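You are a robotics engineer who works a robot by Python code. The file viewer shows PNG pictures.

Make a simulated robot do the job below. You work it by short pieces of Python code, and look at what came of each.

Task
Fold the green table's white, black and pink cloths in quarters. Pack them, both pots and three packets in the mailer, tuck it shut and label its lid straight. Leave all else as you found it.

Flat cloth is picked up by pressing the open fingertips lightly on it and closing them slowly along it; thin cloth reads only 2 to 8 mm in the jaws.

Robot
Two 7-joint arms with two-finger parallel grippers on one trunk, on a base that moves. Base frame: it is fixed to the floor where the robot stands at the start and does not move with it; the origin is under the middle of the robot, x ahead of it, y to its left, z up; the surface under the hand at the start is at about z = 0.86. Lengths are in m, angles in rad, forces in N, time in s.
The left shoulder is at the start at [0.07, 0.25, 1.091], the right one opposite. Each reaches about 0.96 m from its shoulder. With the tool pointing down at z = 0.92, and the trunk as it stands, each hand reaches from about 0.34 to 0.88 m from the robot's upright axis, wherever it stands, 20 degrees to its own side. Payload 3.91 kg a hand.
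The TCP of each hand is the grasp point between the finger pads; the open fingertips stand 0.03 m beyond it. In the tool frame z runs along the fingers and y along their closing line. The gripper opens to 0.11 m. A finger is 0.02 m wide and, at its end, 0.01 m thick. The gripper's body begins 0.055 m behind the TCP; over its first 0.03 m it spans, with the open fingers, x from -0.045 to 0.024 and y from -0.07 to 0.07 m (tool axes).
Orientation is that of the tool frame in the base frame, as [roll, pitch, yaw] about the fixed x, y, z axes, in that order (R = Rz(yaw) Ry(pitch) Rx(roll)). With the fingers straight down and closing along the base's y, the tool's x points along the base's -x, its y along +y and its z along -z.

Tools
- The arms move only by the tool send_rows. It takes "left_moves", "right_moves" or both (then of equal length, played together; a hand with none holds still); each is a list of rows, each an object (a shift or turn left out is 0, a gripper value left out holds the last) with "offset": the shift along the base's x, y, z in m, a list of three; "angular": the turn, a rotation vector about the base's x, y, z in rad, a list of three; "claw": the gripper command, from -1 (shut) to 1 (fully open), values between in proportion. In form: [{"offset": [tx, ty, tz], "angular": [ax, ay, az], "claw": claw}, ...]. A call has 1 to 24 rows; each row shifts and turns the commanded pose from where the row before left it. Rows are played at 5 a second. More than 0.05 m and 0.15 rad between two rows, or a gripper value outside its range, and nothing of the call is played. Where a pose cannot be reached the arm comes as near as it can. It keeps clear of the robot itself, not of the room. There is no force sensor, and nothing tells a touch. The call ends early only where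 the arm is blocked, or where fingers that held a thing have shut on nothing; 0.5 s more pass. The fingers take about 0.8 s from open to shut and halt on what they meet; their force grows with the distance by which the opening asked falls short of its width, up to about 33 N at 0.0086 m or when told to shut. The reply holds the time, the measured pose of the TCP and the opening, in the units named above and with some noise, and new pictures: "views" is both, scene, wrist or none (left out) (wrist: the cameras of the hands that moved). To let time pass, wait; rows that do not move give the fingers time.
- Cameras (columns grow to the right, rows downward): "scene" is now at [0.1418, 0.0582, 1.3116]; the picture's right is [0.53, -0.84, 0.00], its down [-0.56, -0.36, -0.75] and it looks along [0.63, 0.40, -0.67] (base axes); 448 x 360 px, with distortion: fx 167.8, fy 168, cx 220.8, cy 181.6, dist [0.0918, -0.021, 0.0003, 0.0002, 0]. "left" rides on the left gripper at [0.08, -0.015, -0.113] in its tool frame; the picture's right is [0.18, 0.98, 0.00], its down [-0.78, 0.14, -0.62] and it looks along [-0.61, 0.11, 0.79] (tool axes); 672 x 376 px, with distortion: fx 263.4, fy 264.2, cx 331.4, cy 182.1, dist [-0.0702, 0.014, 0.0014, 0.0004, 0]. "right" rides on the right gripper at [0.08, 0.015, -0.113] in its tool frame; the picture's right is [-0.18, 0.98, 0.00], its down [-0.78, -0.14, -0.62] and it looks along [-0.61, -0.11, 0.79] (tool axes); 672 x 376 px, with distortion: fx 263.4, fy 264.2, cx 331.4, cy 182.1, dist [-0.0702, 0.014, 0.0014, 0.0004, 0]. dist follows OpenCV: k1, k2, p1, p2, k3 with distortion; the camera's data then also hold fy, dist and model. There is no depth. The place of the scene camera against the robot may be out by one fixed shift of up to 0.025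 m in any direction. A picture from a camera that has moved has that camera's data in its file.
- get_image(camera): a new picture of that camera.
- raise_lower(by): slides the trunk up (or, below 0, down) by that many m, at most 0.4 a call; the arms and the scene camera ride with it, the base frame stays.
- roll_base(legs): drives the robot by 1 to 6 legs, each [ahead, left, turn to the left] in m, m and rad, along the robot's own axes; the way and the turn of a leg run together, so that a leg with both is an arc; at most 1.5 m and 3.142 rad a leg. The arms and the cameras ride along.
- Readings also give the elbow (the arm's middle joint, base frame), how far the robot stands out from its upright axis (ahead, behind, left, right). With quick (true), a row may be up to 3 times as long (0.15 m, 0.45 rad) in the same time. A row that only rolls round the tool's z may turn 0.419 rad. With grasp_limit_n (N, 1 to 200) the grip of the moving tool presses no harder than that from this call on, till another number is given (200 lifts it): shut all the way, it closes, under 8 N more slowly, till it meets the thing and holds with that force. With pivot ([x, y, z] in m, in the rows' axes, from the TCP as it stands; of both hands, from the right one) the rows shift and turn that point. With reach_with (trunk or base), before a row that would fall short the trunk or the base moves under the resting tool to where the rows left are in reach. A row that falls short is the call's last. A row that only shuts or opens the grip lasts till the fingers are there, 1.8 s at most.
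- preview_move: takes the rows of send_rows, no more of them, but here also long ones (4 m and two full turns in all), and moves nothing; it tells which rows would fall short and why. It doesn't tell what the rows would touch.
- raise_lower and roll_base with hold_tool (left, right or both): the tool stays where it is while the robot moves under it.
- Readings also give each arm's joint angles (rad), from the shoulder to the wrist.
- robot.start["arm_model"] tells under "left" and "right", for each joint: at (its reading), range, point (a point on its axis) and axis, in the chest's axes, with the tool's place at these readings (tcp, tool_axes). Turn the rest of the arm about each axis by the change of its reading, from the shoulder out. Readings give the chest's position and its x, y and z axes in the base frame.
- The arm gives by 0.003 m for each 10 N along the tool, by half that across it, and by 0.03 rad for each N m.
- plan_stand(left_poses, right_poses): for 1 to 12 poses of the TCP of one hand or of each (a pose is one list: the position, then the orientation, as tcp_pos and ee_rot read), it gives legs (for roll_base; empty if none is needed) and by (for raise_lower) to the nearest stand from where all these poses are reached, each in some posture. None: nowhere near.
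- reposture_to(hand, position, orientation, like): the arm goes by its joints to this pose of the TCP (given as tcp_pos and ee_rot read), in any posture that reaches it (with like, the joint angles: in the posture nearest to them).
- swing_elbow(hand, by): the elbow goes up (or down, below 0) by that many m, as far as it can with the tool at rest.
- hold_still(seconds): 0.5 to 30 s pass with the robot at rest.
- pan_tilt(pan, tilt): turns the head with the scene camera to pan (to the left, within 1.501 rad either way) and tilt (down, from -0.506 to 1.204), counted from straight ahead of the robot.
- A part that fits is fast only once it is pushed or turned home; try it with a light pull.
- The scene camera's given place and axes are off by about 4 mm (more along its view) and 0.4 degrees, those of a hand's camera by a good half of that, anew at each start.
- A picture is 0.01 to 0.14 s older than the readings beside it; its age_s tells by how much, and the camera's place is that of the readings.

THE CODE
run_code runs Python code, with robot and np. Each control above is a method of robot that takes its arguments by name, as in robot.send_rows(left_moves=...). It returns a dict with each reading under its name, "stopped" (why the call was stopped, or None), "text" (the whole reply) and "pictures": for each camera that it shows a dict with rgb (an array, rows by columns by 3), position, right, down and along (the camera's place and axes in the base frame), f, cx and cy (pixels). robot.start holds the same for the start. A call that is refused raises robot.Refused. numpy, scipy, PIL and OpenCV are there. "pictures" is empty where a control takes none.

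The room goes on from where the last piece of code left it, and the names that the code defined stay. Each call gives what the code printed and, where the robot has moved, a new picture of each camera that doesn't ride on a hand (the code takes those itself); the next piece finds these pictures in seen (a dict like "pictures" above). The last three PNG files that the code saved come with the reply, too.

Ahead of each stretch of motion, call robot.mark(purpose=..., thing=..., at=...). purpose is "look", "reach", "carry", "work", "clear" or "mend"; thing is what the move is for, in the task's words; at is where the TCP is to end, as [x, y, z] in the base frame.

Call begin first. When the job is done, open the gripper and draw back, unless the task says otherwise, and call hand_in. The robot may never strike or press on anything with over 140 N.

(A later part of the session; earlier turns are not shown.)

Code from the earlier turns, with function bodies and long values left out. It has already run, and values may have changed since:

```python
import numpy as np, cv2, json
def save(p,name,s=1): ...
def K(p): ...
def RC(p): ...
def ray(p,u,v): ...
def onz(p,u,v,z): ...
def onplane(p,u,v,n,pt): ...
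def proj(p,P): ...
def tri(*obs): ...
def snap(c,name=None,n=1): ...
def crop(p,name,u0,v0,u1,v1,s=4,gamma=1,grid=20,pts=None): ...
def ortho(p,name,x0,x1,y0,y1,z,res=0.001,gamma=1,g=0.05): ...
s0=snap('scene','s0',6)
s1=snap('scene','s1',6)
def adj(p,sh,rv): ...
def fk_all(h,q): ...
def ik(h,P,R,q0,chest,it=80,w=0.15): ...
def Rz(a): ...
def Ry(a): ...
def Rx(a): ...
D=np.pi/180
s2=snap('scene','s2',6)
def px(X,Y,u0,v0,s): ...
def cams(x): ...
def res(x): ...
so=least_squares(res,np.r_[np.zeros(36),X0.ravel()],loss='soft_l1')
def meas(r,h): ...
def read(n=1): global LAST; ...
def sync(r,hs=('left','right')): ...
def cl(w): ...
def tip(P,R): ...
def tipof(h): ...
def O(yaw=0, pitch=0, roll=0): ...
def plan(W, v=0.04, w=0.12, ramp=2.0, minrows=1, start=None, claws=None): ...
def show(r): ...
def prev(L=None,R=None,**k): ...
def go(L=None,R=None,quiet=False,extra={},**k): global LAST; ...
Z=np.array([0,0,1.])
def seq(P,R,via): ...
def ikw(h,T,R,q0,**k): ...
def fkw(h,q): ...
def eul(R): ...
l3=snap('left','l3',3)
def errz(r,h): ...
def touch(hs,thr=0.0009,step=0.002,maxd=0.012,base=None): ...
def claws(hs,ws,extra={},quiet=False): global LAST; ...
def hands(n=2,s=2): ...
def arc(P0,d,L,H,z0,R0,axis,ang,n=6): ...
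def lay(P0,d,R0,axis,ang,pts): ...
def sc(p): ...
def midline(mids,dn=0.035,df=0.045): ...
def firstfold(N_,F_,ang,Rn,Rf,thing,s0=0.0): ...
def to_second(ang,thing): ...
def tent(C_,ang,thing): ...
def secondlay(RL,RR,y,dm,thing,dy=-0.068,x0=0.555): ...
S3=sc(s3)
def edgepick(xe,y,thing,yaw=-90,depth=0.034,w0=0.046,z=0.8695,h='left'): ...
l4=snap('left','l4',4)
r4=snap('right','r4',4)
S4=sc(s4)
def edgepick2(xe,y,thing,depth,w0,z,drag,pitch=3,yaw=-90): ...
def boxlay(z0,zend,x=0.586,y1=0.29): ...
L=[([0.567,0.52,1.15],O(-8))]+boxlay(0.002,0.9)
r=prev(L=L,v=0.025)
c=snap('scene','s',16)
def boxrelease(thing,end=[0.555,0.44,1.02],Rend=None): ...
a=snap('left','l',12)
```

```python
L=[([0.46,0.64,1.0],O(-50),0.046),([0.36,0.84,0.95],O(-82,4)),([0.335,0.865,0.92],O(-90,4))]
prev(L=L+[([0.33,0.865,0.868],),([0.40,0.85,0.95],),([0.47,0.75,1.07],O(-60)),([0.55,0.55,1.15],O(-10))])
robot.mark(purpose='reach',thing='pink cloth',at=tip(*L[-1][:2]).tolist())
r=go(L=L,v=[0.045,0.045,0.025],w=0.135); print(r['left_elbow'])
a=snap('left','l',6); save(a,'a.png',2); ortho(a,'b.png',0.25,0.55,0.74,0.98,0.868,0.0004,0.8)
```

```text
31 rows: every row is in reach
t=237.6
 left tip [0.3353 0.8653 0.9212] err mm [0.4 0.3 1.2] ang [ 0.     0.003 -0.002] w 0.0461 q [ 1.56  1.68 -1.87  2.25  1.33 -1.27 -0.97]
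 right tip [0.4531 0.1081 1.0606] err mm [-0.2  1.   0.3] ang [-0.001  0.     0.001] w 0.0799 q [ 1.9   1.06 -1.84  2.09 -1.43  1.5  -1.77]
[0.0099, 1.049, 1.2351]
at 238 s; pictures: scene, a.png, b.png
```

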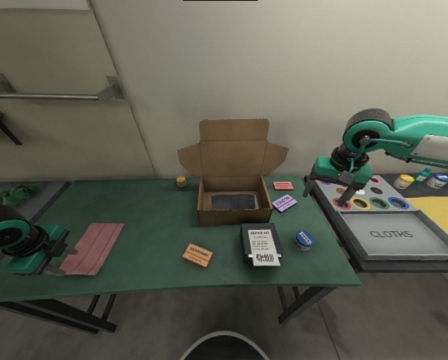

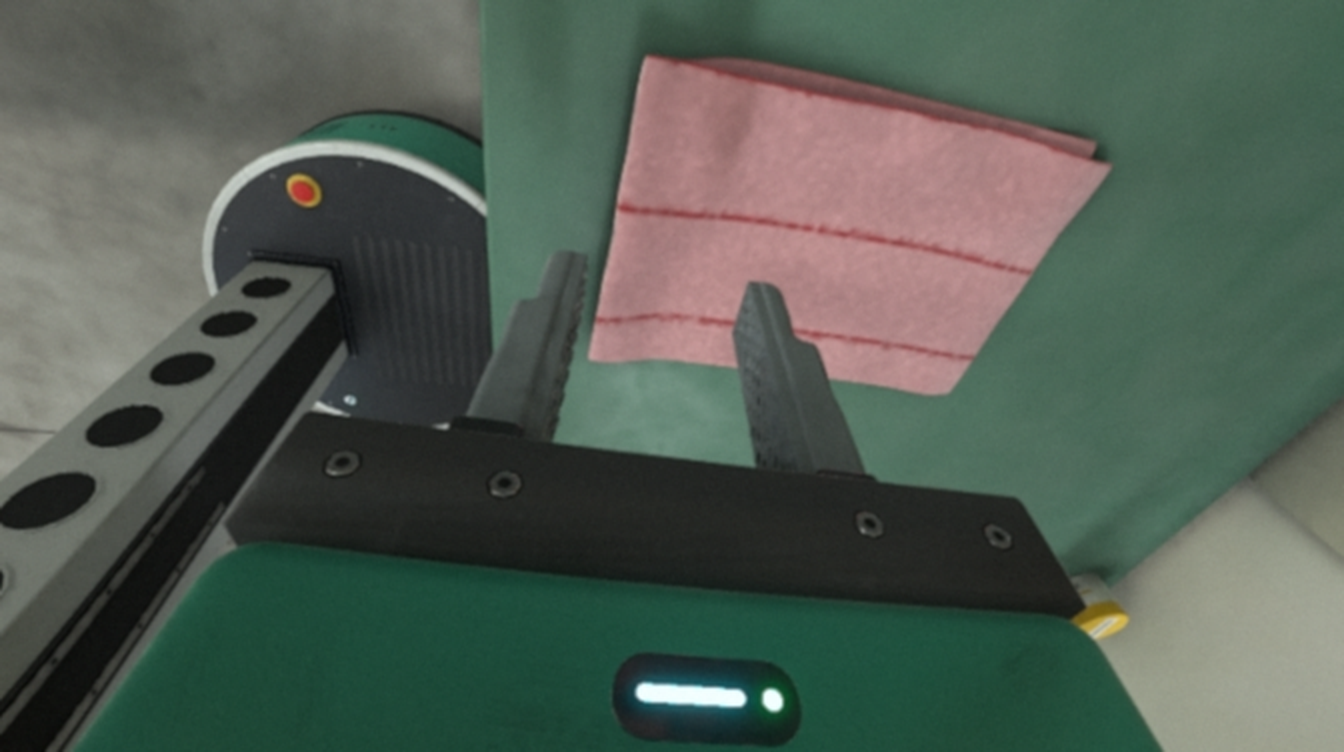

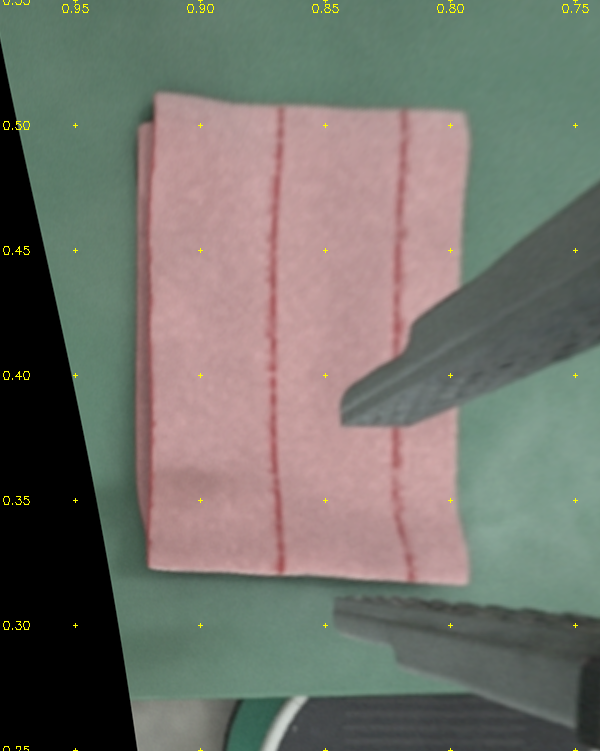

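```python
r=edgepick(0.320,0.860,'pink cloth',depth=0.035,w0=0.046,z=0.8690)
a=snap('left','l',4); save(a,'a.png',2)
```

```text
t=239.5
 left tip [0.3319 0.8598 0.8673] err mm [-0.1 -0.1  0.7] ang [-0.002  0.003  0.001] w 0.0461 q [ 1.46  1.64 -1.95  2.22  1.19 -1.1  -0.89]
 right tip [0.453  0.1081 1.0606] err mm [-0.3  1.   0.3] ang [-0.001  0.     0.001] w 0.0799 q [ 1.9   1.06 -1.84  2.09 -1.43  1.5  -1.77]
t=241.5
 left tip [0.3514 0.8601 0.8696] err mm [-0.5  0.2  0.9] ang [-0.005  0.003  0.002] w 0.0031 q [ 1.46  1.6  -1.93  2.18  1.22 -1.1  -0.9 ]
 right tip [0.453  0.1079 1.0606] err mm [-0.3  0.9  0.3] ang [-0.002 -0.001  0.001] w 0.0799 q [ 1.9   1.06 -1.84  2.09 -1.43  1.5  -1.77]
at 242 s; pictures: scene, a.png
```

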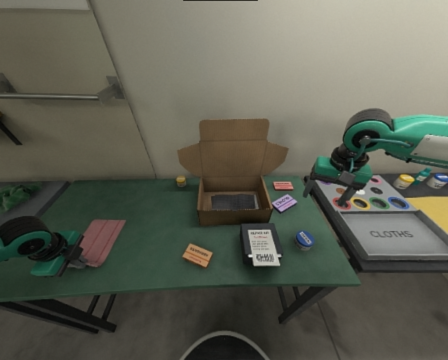

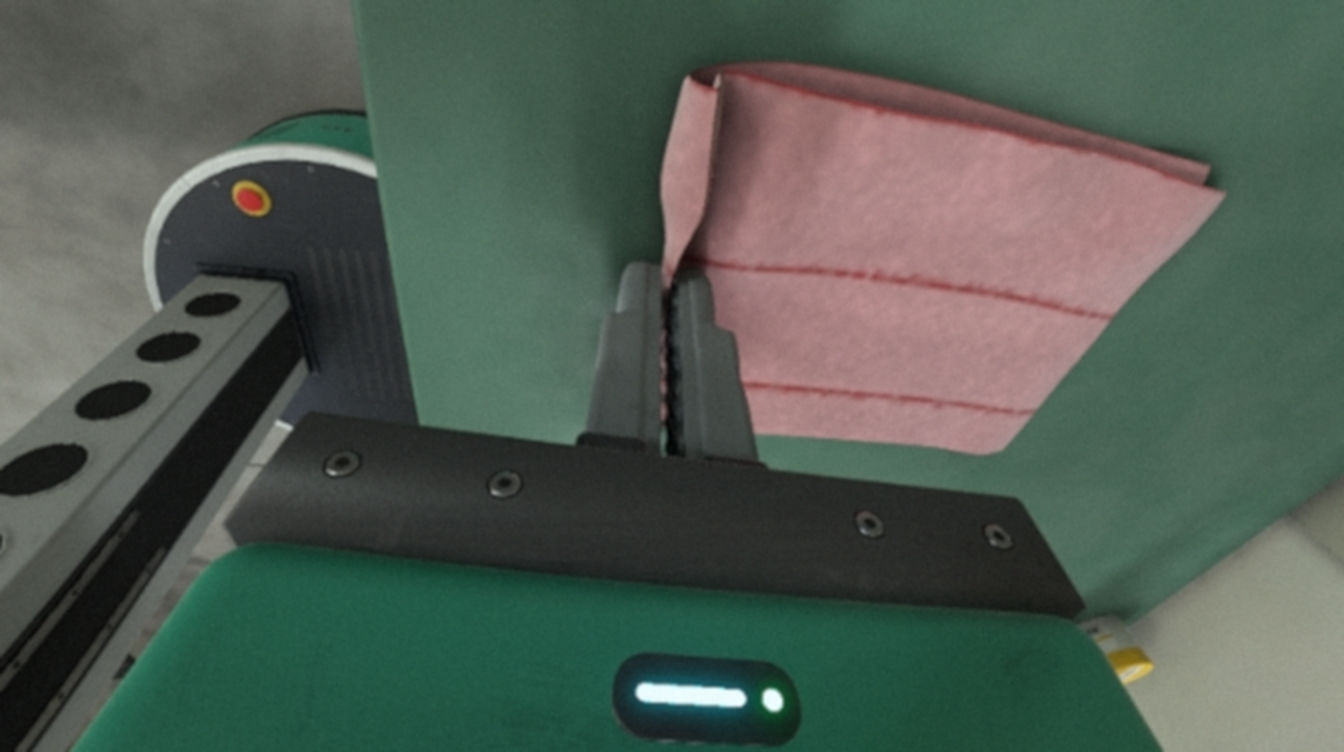

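```python
tl=tipof('left')
L=[(tl+[0.04,0,0.07],O(-90,3)),([0.46,0.82,1.06],O(-72)),([0.54,0.66,1.145],O(-32)),([0.572,0.53,1.155],O(-6))]
prev(L=L+boxlay(0.012,0.91),v=0.03)
robot.mark(purpose='carry',thing='pink cloth',at=tip(*boxlay(0.012,0.91)[-1]).tolist())
go(L=L,v=0.033)
c=snap('scene','s',6); crop(c,'c.png',130,120,280,235,8,0.7,10)
```

```text
34 rows: every row is in reach
t=246.3
 left tip [0.5724 0.5297 1.1558] err mm [ 0.4 -0.3  0.8] ang [-0.002  0.    -0.002] w 0.0029 q [ 1.94  0.55 -1.73  1.61  1.88 -1.59  0.94]
 right tip [0.4532 0.1067 1.0603] err mm [-0.1 -0.4  0. ] ang [-0.     0.     0.001] w 0.0799 q [ 1.9   1.06 -1.85  2.09 -1.43  1.5  -1.76]
at 247 s; pictures: scene, c.png
```

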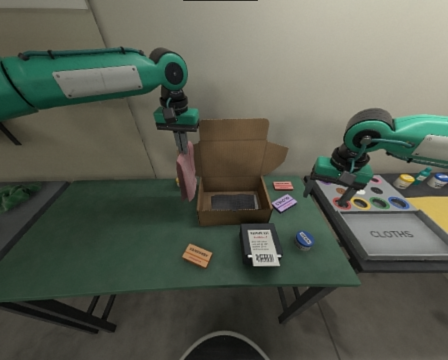

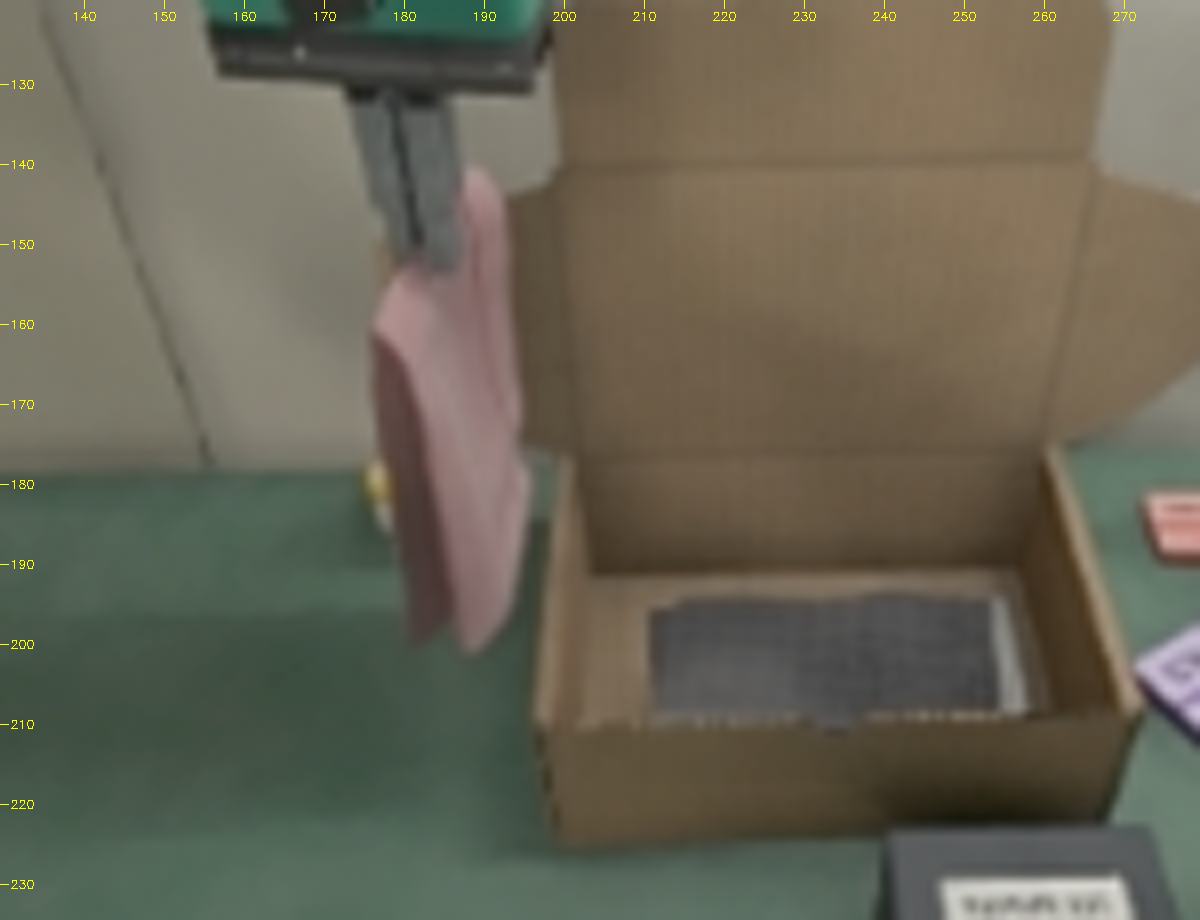

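```python
L=boxlay(0.014,0.912,y1=0.288)
go(L=L,v=0.025)
a=snap('left','l',8); crop(a,'a.png',200,0,672,260,3,0.6,20)
```

```text
t=251.6
 left tip [0.5876 0.2879 0.9124] err mm [-0.6 -0.2  0.4] ang [ 0.001 -0.006 -0.003] w 0.0029 q [ 1.58 -0.1  -1.9   1.11  1.68 -1.37  1.22]
 right tip [0.4533 0.1066 1.0604] err mm [ 0.  -0.5  0.1] ang [-0.     0.     0.001] w 0.0799 q [ 1.9   1.06 -1.84  2.09 -1.43  1.51 -1.76]
at 252 s; pictures: scene, a.png
```

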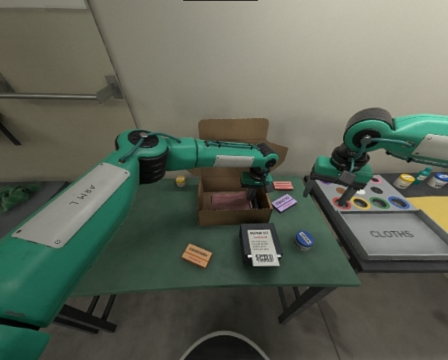

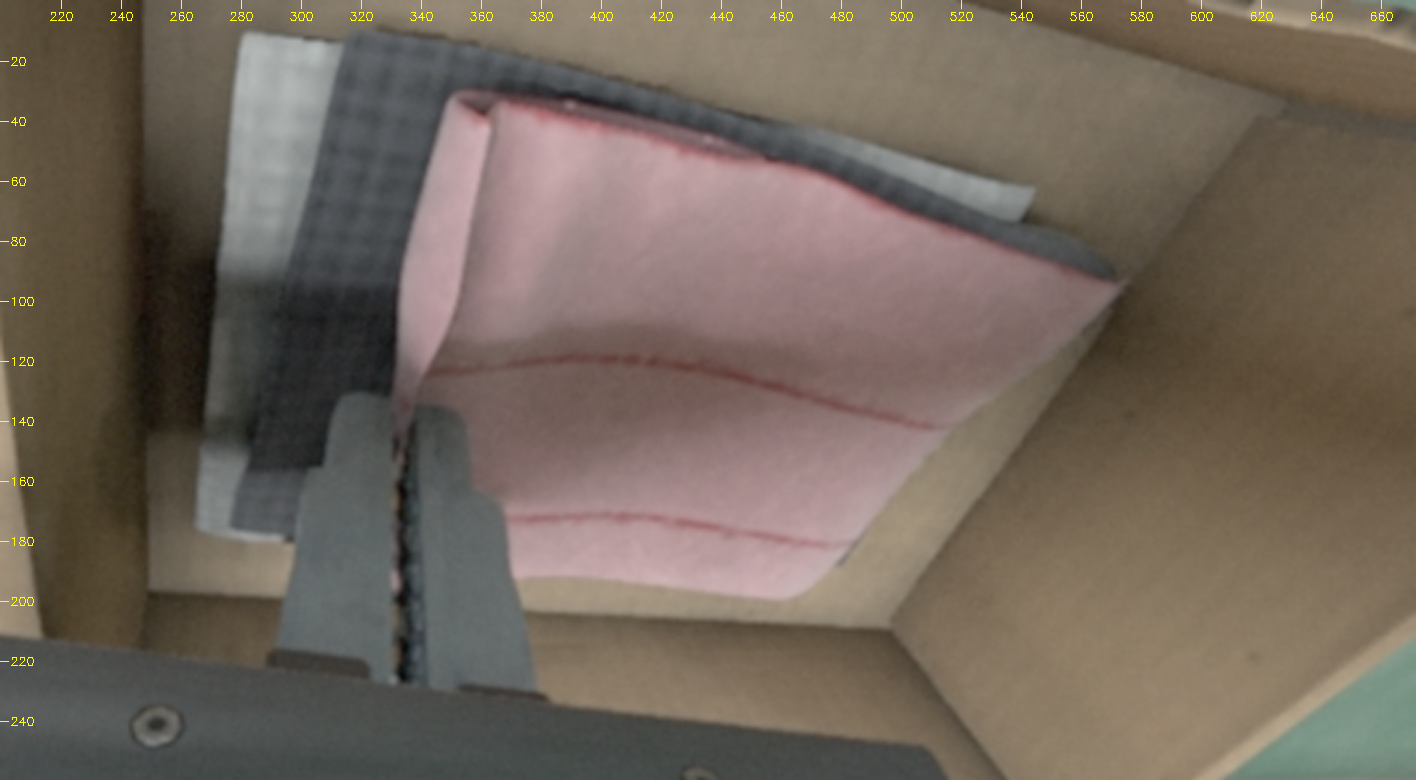

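```python
boxrelease('pink cloth',end=[0.555,0.47,1.02],Rend=O(0,10))
l5=snap('left','l5',10); s5=snap('scene','s5',10); r5=snap('right','r5',4); S5=sc(s5)
crop(l5,'a.png',0,0,672,376,2,0.7,20); ortho(l5,'b.png',0.48,0.70,0.22,0.52,0.885,0.0003,0.6); crop(s5,'c.png',165,110,315,260,7,0.7,10)
```

```text
t=255.5
 left tip [0.5547 0.4703 1.0208] err mm [-0.3  0.3  0.8] ang [0.001 0.001 0.002] w 0.0442 q [ 1.82  0.47 -1.88  1.8   1.57 -1.29  1.33]
 right tip [0.4533 0.1064 1.0602] err mm [ 0.  -0.7 -0.1] ang [0. 0. 0.] w 0.0799 q [ 1.9   1.06 -1.85  2.09 -1.43  1.5  -1.77]
at 256 s; pictures: scene, a.png, b.png, c.png
```

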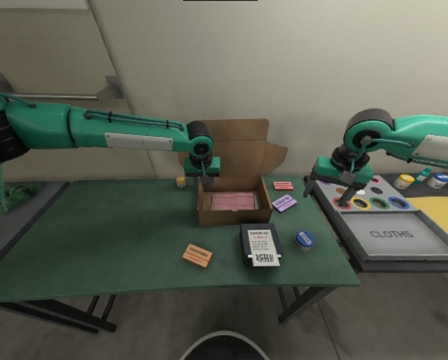

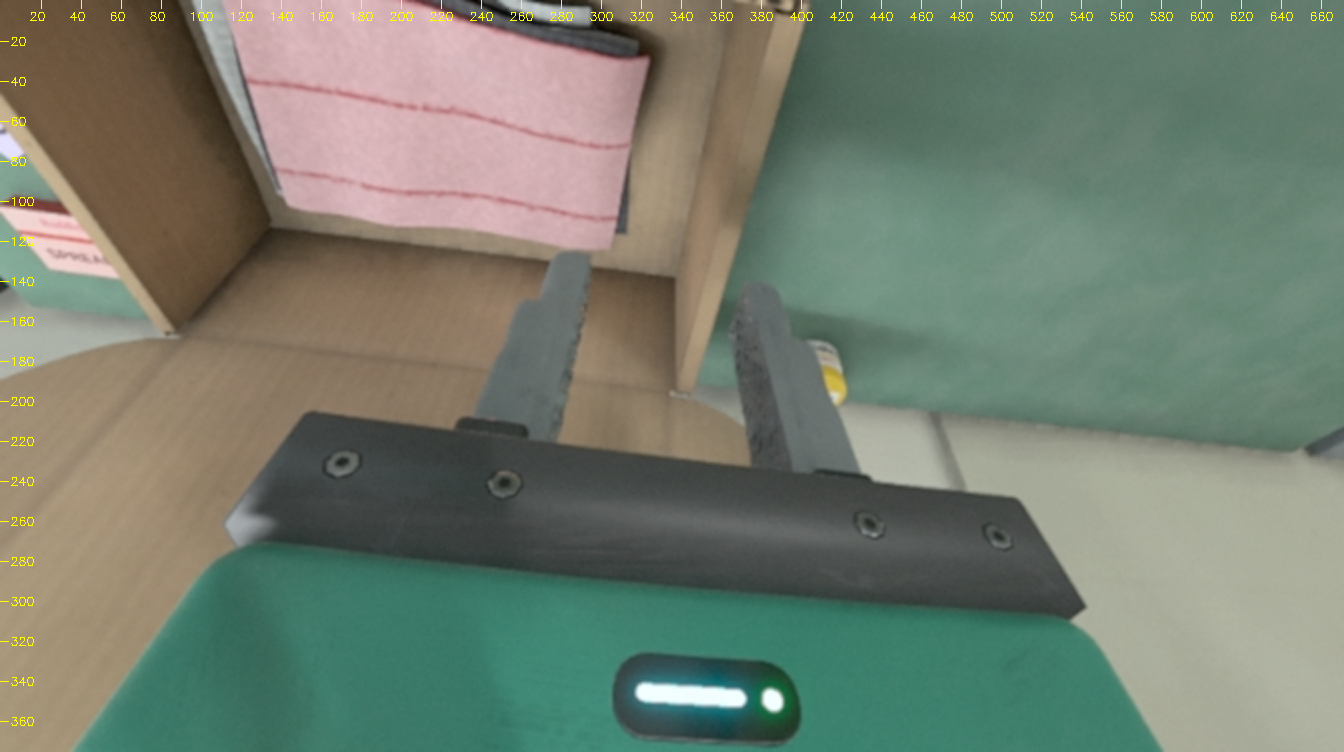

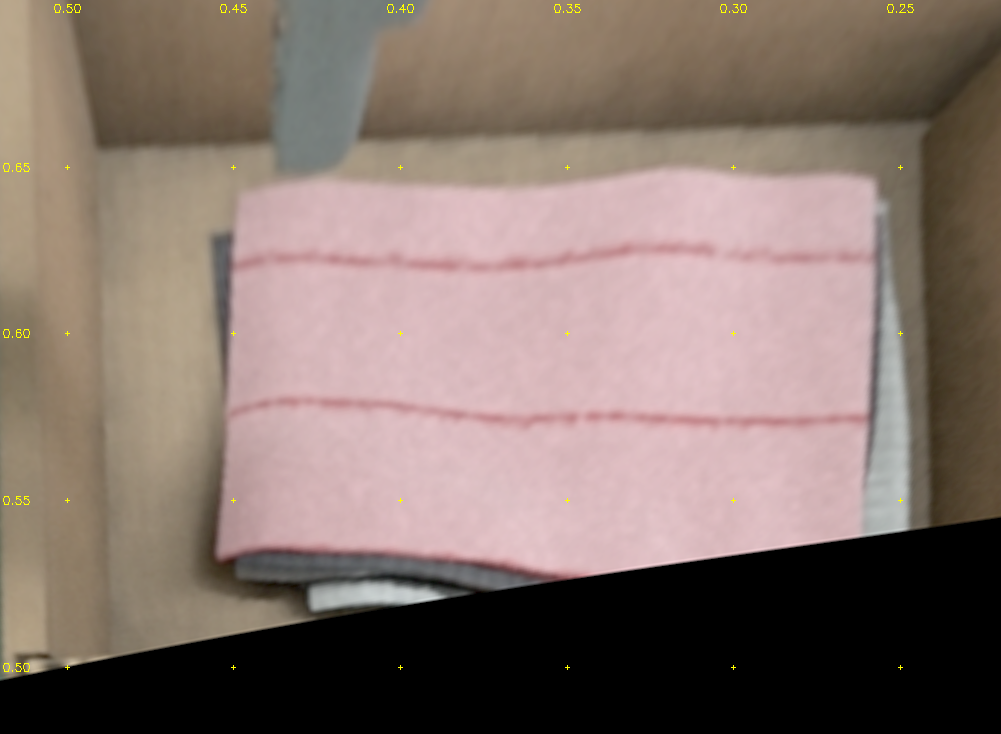

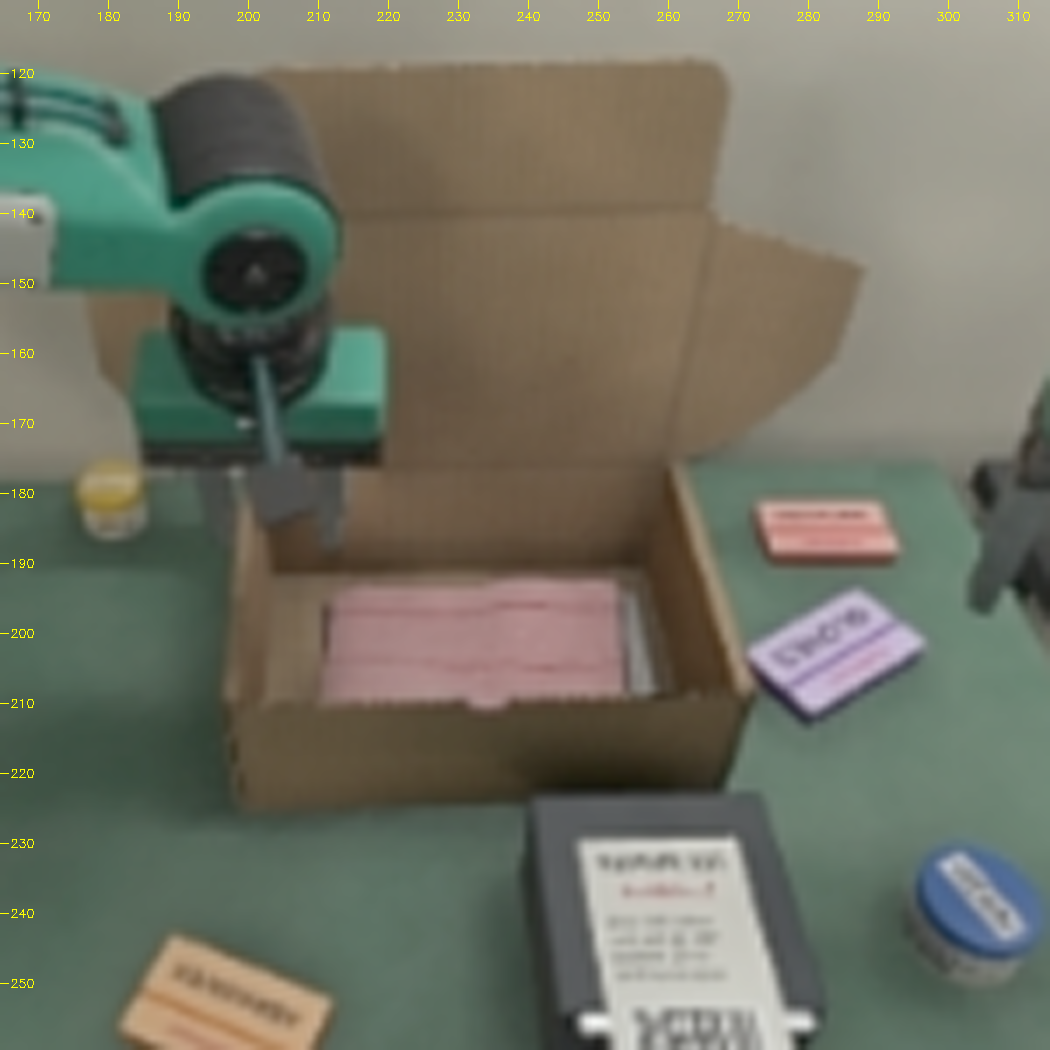

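```python
S0=adj(s0,so.x[:3],so.x[3:6]); S1=adj(s1,so.x[:3],so.x[3:6]); S2=sc(s2)
p4=lambda x,y:(S4,*px(x,y,170,110,9)); p1=lambda x,y:(S1,*px(x,y,240,135,6)); p0=lambda x,y:(S0,*px(x,y,165,55,7)); p3=lambda x,y:(S3,*px(x,y,280,105,8))
for nm,o in [('lid TL',[p4(252,280),p1(305,195),p0(255,258)]),('lid TR',[p4(860,272),p1(818,330),p0(718,330),p3(968,260)]),('hinge L',[p4(280,603),p1(268,428)]),('hinge R',[p4(808,598),p1(697,655),p0(660,690)]),
 ('wingR tip',[p4(1058,345),p3(1120,338)]),('wingR 2',[p4(1020,462),p3(1015,450)]),('wingL tip',[p1(182,211),p0(133,312),(S2,*px(885,447,0,0,3))]),('wingL 2',[p1(176,285),p0(149,422),(S2,*px(874,485,0,0,3))]),
 ('flap TR',[p4(868,87),p3(1078,87),p0(732,122),p1(852,160)]),('flap TL',[p4(258,99),p0(261,78),p1(335,80)]),
 ('frt',[p4(915,888),p1(533,845),p0(533,888)]),('flt',[p4(230,908),p1(57,505),p0(67,715)])]:
    P,e=tri(*o); print(nm,P,np.round(e,4))
print('yellow top',tri((l4,*px(769,323,0,0,2)),(l3,*px(46,653,0,0,2))),tri((l4,*px(769,323,0,0,2)),(S2,*px(860,74,130,165,6)),p1(184,412)))
print('blue top',tri((r4,*px(638,73,0,0,2)),(S4,*px(914,715,0,0,3)),(S0,*px(785,686,0,0,3))))
ortho(r4,'a.png',0.33,0.78,-0.03,0.25,0.872,0.0005,0.8)
ortho(r5,'b.png',0.36,0.5,0.04,0.18,0.905,0.00025,0.8,g=0.02)
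```

```text
lid TL [0.6745 0.497  1.1362] [0.0004 0.0013 0.001 ]
lid TR [0.6794 0.2453 1.1379] [0.0029 0.0024 0.0024 0.002 ]
hinge L [0.6841 0.5033 0.9511] [0.0017 0.0017]
hinge R [0.6734 0.2408 0.9613] [0.0012 0.0008 0.0012]
wingR tip [0.684  0.153  1.0944] [0.0006 0.0006]
wingR 2 [0.6826 0.1541 1.0334] [0.0007 0.0007]
wingL tip [0.6698 0.5883 1.0982] [0.0018 0.0016 0.0004]
wingL 2 [0.6682 0.5857 1.0393] [0.001  0.0013 0.0007]
flap TR [0.6813 0.2556 1.2125] [0.0014 0.0024 0.0017 0.0024]
flap TL [0.6735 0.4866 1.2122] [0.0005 0.0022 0.0027]
frt [0.4991 0.2258 0.957 ] [0.0008 0.0011 0.0009]
flt [0.49   0.5066 0.9553] [0.0003 0.0022 0.002 ]
yellow top (array([0.7274, 0.6109, 0.9026]), [0.002530910538649662, 0.0025309105386498634]) (array([0.7301, 0.6132, 0.8963]), [0.0036431738579215016, 0.0031035540349262877, 0.0019974371256108172])
blue top (array([0.4185, 0.115 , 0.8923]), [0.002206591804048164, 0.0022109349507850955, 0.002090090515856451])
at 256 s; pictures: a.png, b.png
```

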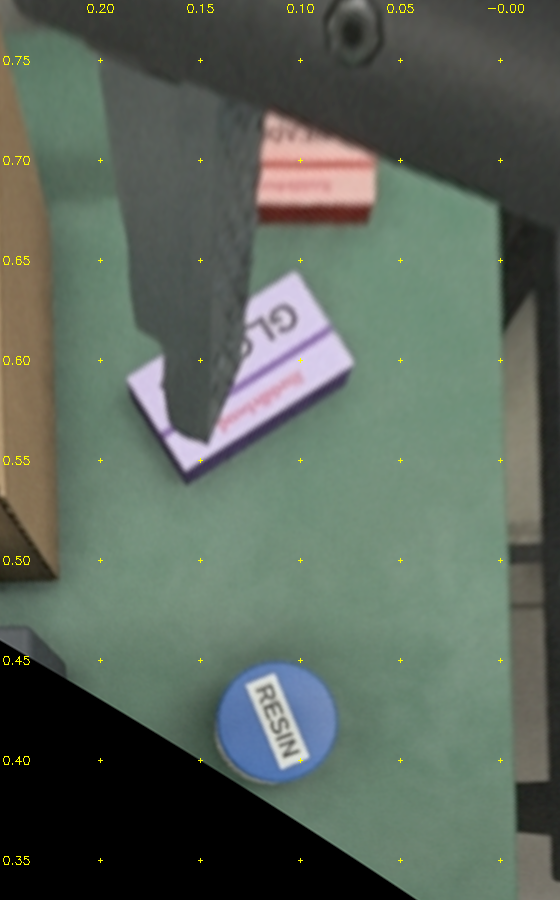

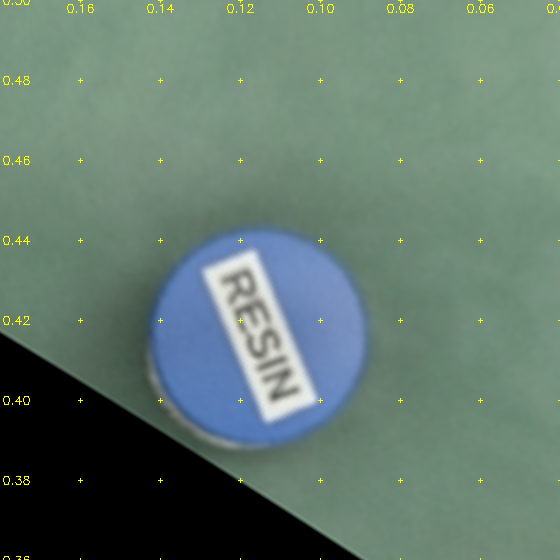

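```python
RY=Rz(-40*D)@O(0,35); RB=O(0,12)
PY=np.array([0.728,0.611,0.887]); PB=np.array([0.418,0.1145,0.882])
L=[([0.58,0.60,1.0],Rz(-20*D)@O(0,22),0.06),(PY-0.10*RY[:,2]+[-0.015,0.01,-0.01],RY,0.075),(PY-0.05*RY[:,2],RY)]
R=[([0.425,0.112,1.0],O(-10,6),0.085),(PB-0.08*RB[:,2],RB),(PB-0.045*RB[:,2],RB)]
prev(L=L,R=R)
robot.mark(purpose='reach',thing='pots',at=tip(*L[-1][:2]).tolist())
go(L=L,R=R,v=[0.04,0.035,0.02])
a,b,c=hands()
```

```text
11 rows: every row is in reach
t=258.4
 left tip [0.7059 0.6301 0.9282] err mm [-0.1  0.7  0.3] ang [-0.002 -0.    -0.001] w 0.0742 q [ 1.57  0.8  -1.91  1.51  1.58 -0.61  0.01]
 right tip [0.4086 0.1154 0.9261] err mm [-0.1  1.   0. ] ang [-0.004 -0.004 -0.002] w 0.0859 q [ 1.68  1.14 -2.02  2.33 -2.    1.22 -1.86]
at 258 s; pictures: scene, a.png, b.png
```

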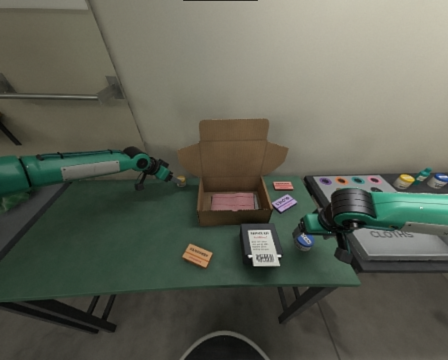

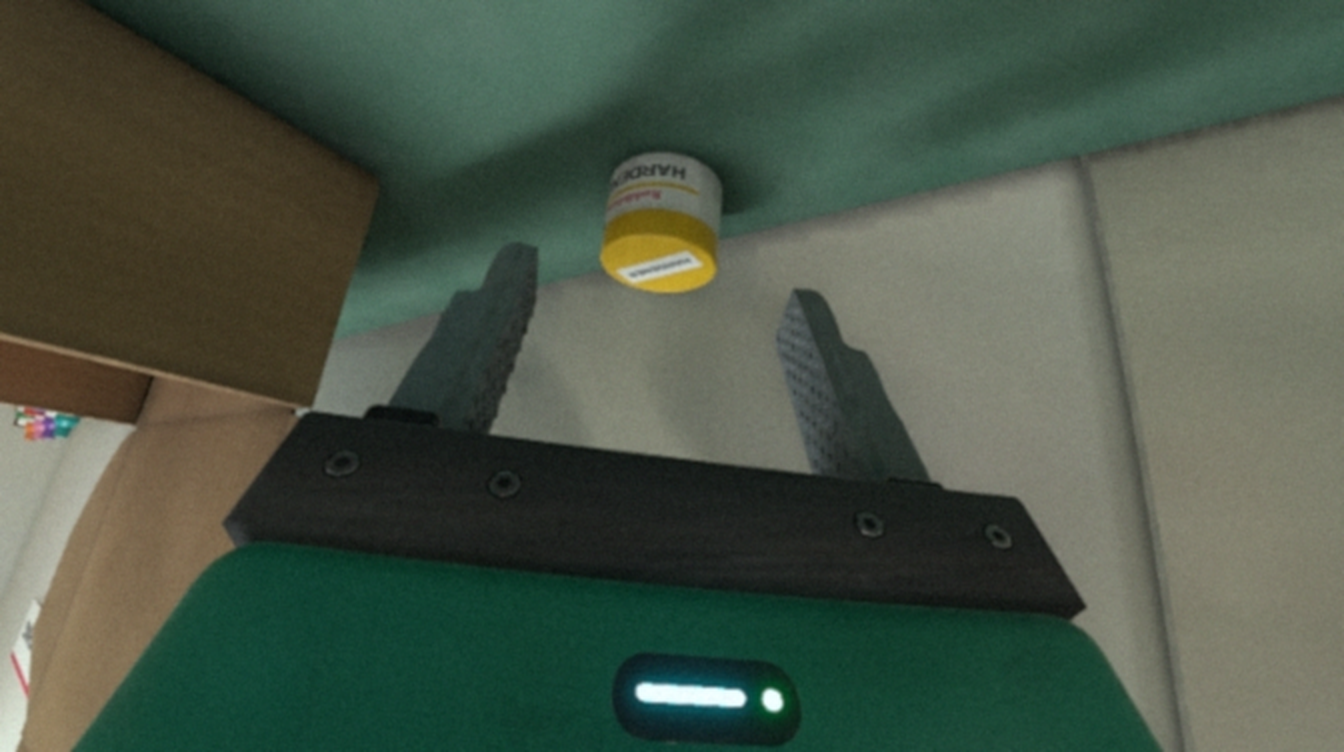

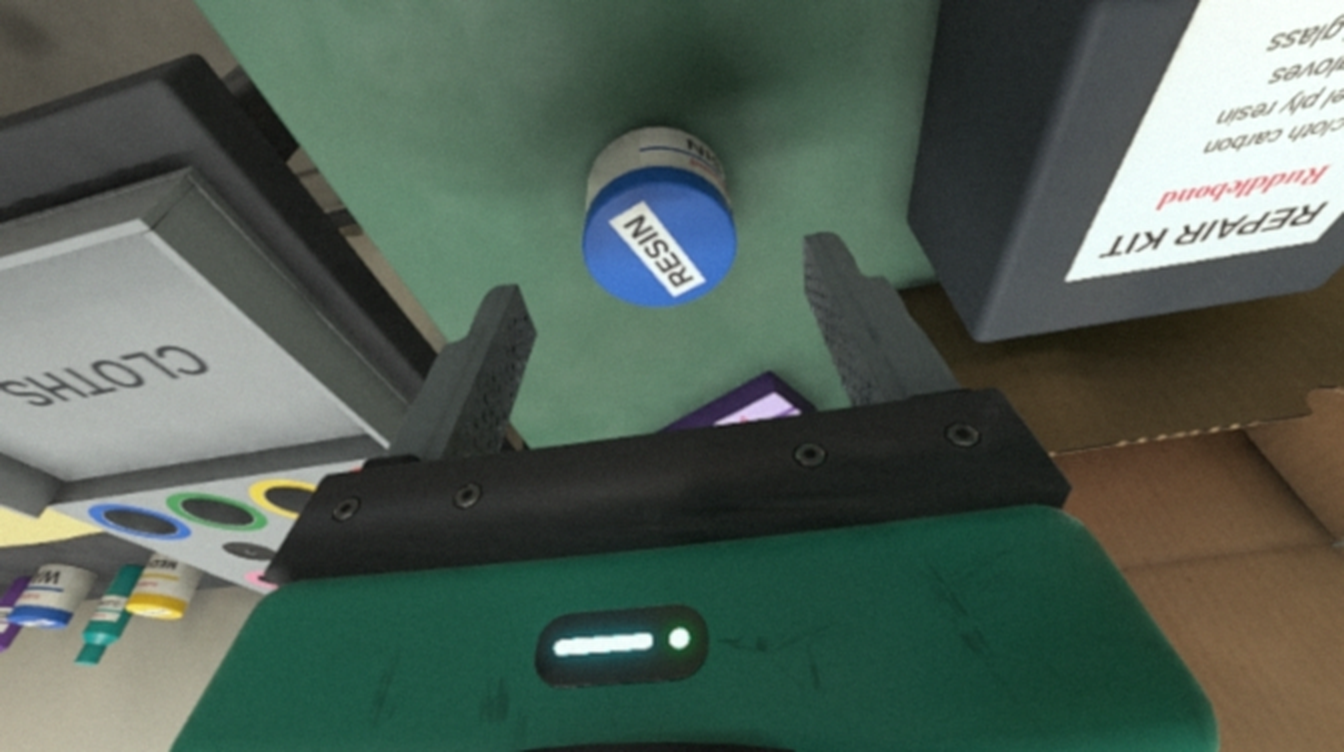

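```python
print(tri((a,*px(659,266,0,0,2)),(l4,*px(769,323,0,0,2))), onz(a,*px(659,266,0,0,2),0.903), onz(a,*px(662,152,0,0,2),0.864), onz(a,*px(601,258,0,0,2),0.903),onz(a,*px(718,272,0,0,2),0.903))
print(tri((b,*px(659,249,0,0,2)),(r5,*px(638,73,0,0,2))), onz(b,*px(659,249,0,0,2),0.895), onz(b,*px(657,127,0,0,2),0.858), onz(b,*px(583,250,0,0,2),0.895),onz(b,*px(736,238,0,0,2),0.895))
```

```text
(array([0.7262, 0.6104, 0.904 ]), [0.0020903192219098444, 0.0020903192219099225]) [0.7309 0.6091 0.903 ] [0.715  0.6155 0.864 ] [0.7175 0.5914 0.903 ] [0.7431 0.6282 0.903 ]
(array([0.4159, 0.1143, 0.8966]), [0.00040776529402033665, 0.0004077652940202904]) [0.4171 0.1137 0.895 ] [0.3899 0.1191 0.858 ] [0.4119 0.0869 0.895 ] [0.4178 0.1415 0.895 ]
at 258 s; pictures: none, as the robot has not moved
```

```python
PY=np.array([0.730,0.6095,0.887]); PB=np.array([0.417,0.114,0.882])
L=[(PY+0.012*RY[:,2],RY)]; R=[(PB+0.012*RB[:,2],RB)]
robot.mark(purpose='reach',thing='pots',at=tip(*L[-1][:2]).tolist())
go(L=L,R=R,v=0.016,quiet=True)
r=claws(['left','right'],[0.0],extra={'grasp_limit_n':18})
a,b,c=hands()
```

```text
t=262.4
 left tip [0.7349 0.6048 0.8773] err mm [-0.4 -0.2  0.1] ang [-0.002 -0.001 -0.001] w 0.0430 q [ 1.46  0.68 -1.88  1.34  1.6  -0.57 -0.04]
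 right tip [0.419  0.1139 0.8704] err mm [-0.4 -0.1  0.2] ang [-0.002  0.003  0.   ] w 0.0552 q [ 1.56  1.09 -2.05  2.24 -2.12  1.13 -1.85]
at 262 s; pictures: scene, a.png, b.png
```

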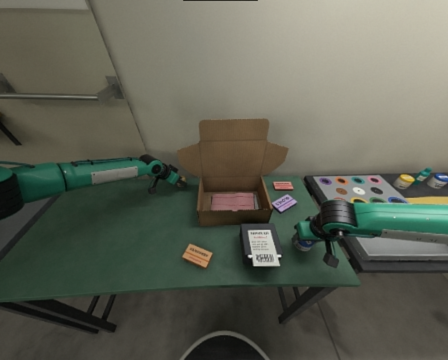

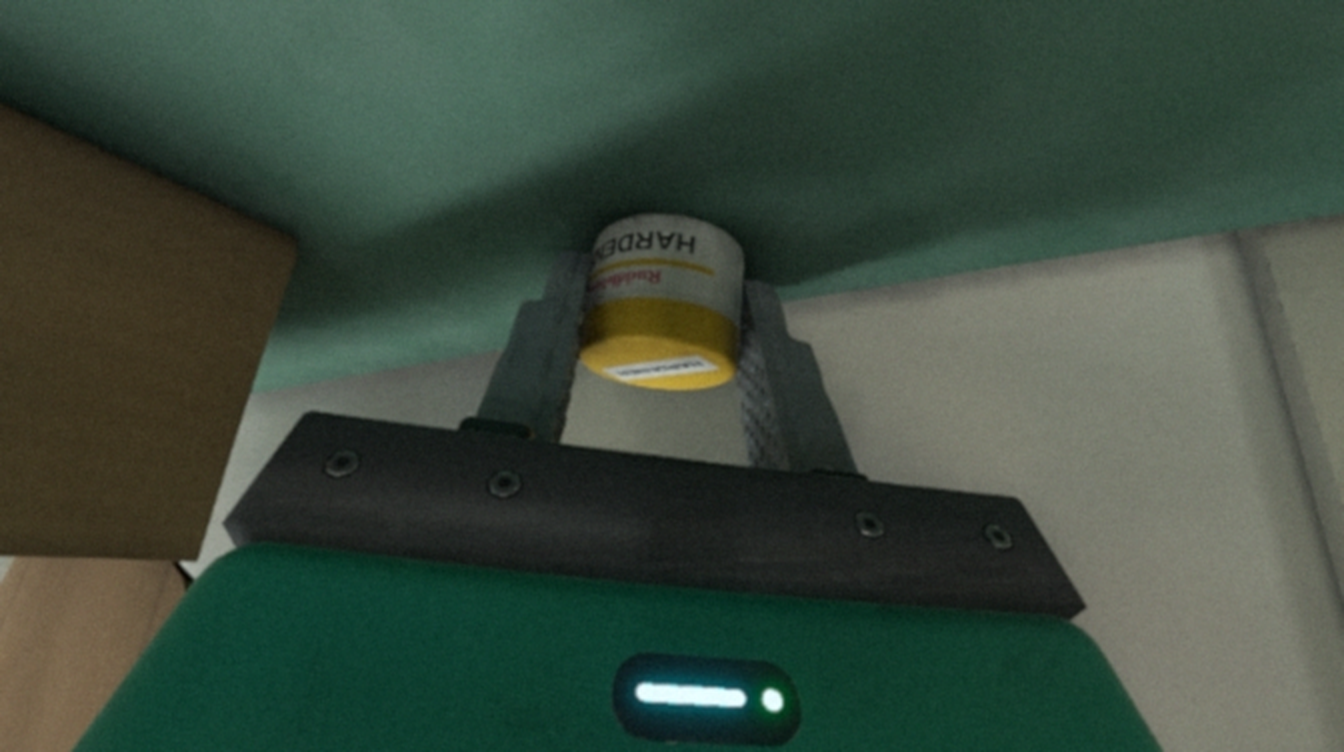

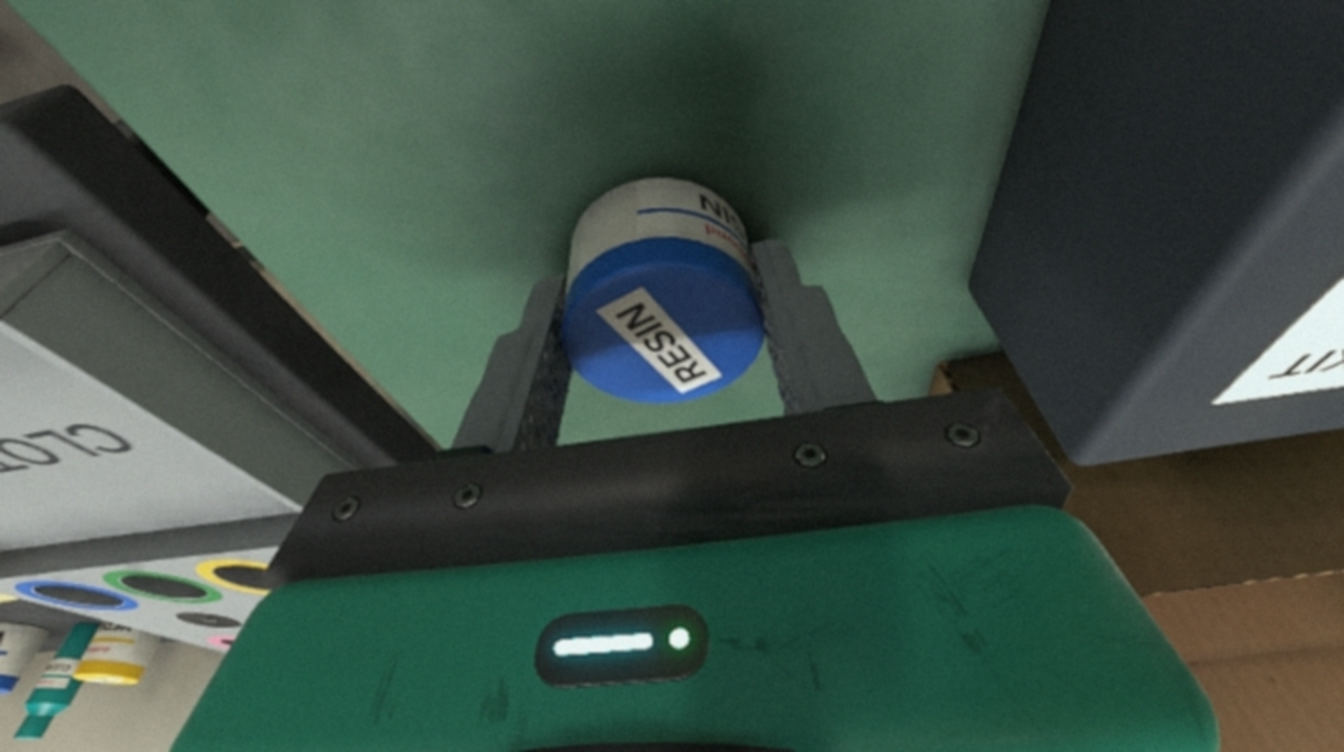

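```python
tl,tr=tipof('left'),tipof('right')
RY2=Rz(-85*D)@O(0,35); TY=np.array([0.568,0.293,0])
L=[(tl+[-0.03,0.022,0.035],),([0.62,0.60,0.985],Rz(-52*D)@O(0,35)),([0.585,0.42,1.0],Rz(-75*D)@O(0,35)),(TY+[0,0.008,0.955],RY2),(TY+0.905*Z,RY2)]
R=[(tr+[0,0,0.03],),(tr+[0.005,0,0.08],),(tr+[0.02,0,0.115],),(tr+[0.03,0,0.125],),(tr+[0.035,0,0.128],)]
prev(L=L,R=R)
robot.mark(purpose='carry',thing='pots',at=tip(*L[-1][:2]).tolist())
go(L=L,R=R,v=[0.025,0.04,0.045,0.035,0.015])
a,b,c=hands()
```

```text
16 rows: every row is in reach
t=267.5
 left tip [0.5678 0.293  0.9059] err mm [-0.2  0.1  0.8] ang [-0.003  0.001  0.003] w 0.0430 q [ 1.47  0.3  -1.83  1.52  1.7  -0.68 -0.36]
 right tip [0.4546 0.1136 0.998 ] err mm [ 0.  -0.4 -0.3] ang [ 0.002 -0.002 -0.001] w 0.0552 q [ 1.8   1.11 -1.92  2.23 -1.78  1.31 -1.99]
at 268 s; pictures: scene, a.png, b.png
```

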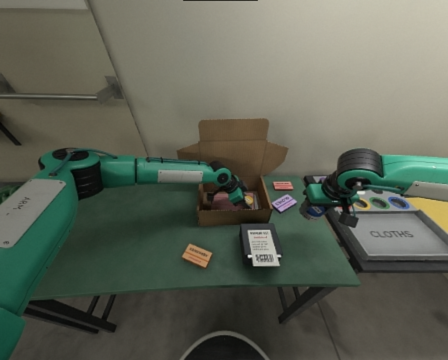

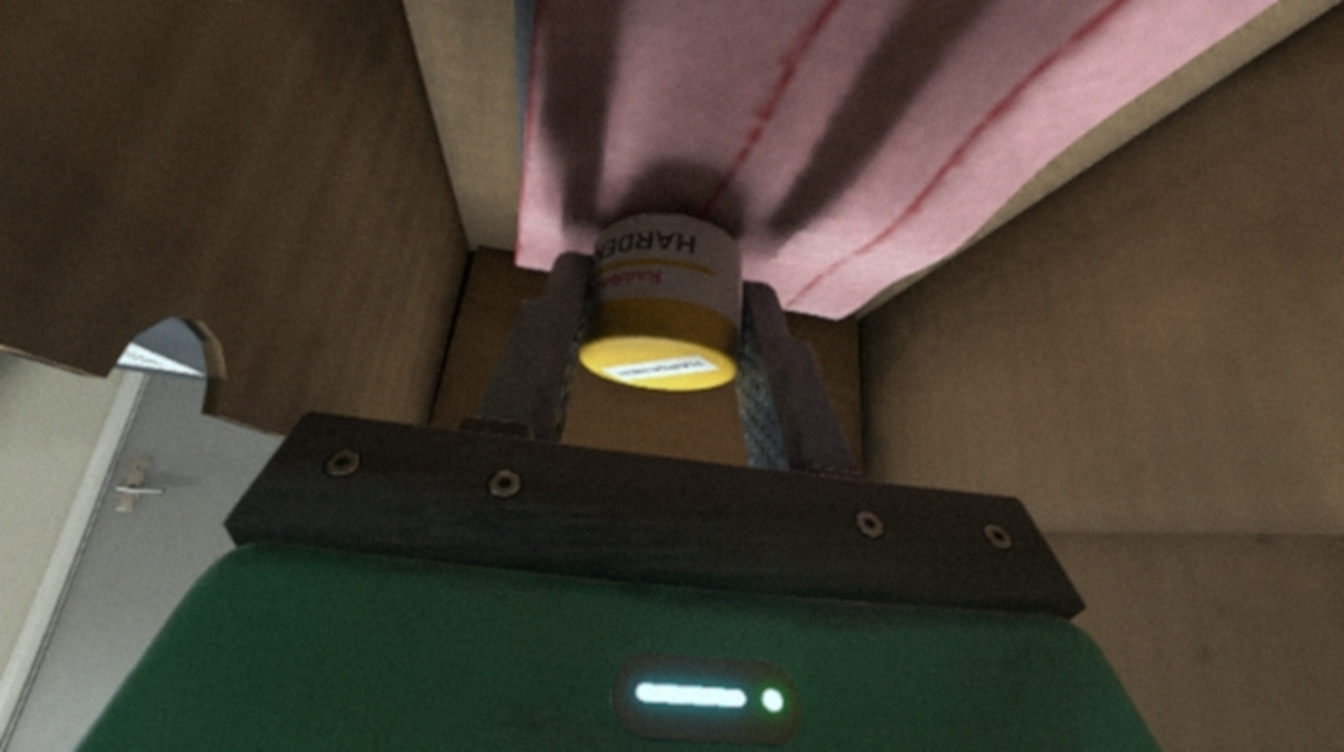

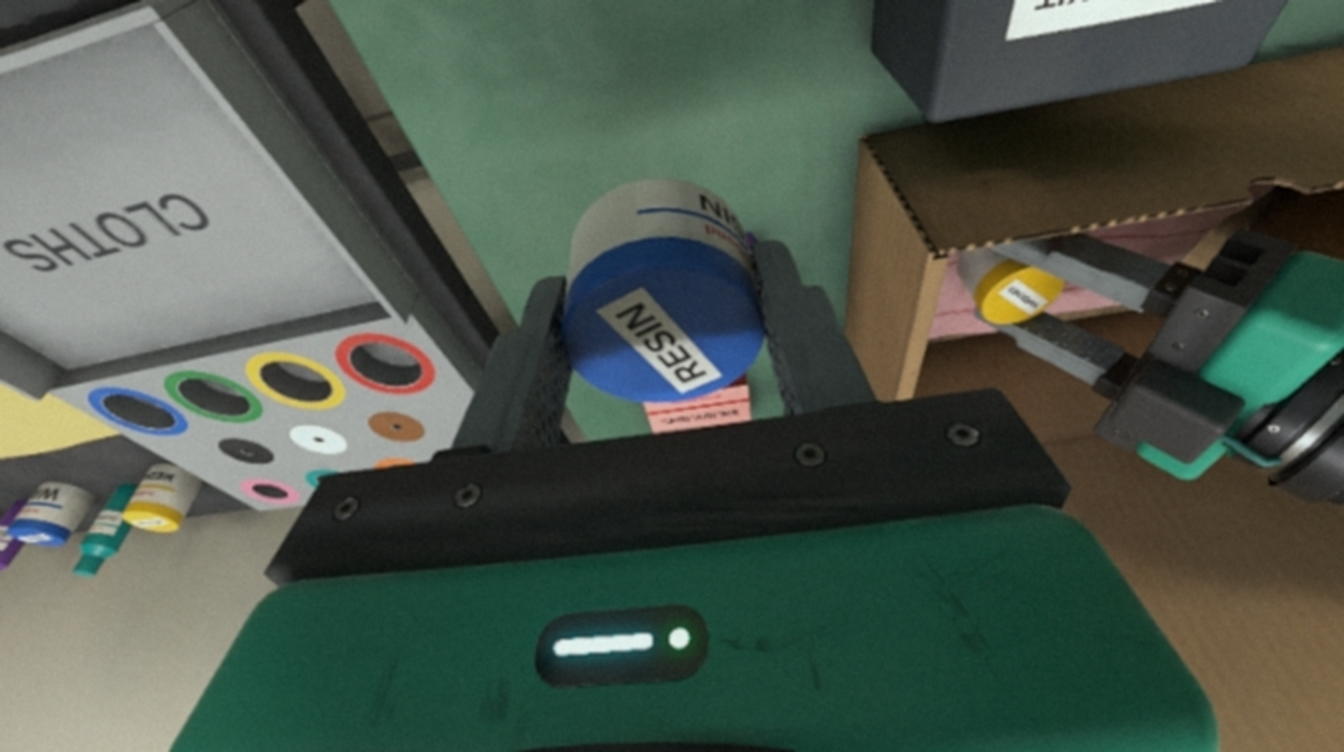

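```python
touch(['left'],step=0.004,thr=0.0006,maxd=0.0121)
a=snap('left','l',4); save(a,'a.png',2)
```

```text
left cmd 0.9010 err 0.4
left cmd 0.8970 err -0.2
left cmd 0.8930 err -0.5
left cmd 0.8890 err 0.6
t=269.8
 left tip [0.568  0.2926 0.8905] err mm [-0.  -0.2  1.4] ang [-0.005  0.001  0.003] w 0.0430 q [ 1.44  0.3  -1.83  1.5   1.69 -0.67 -0.38]
 right tip [0.4546 0.1135 0.998 ] err mm [ 0.  -0.5 -0.3] ang [ 0.002 -0.002 -0.001] w 0.0552 q [ 1.8   1.11 -1.92  2.23 -1.78  1.31 -2.  ]
at 270 s; pictures: scene, a.png
```

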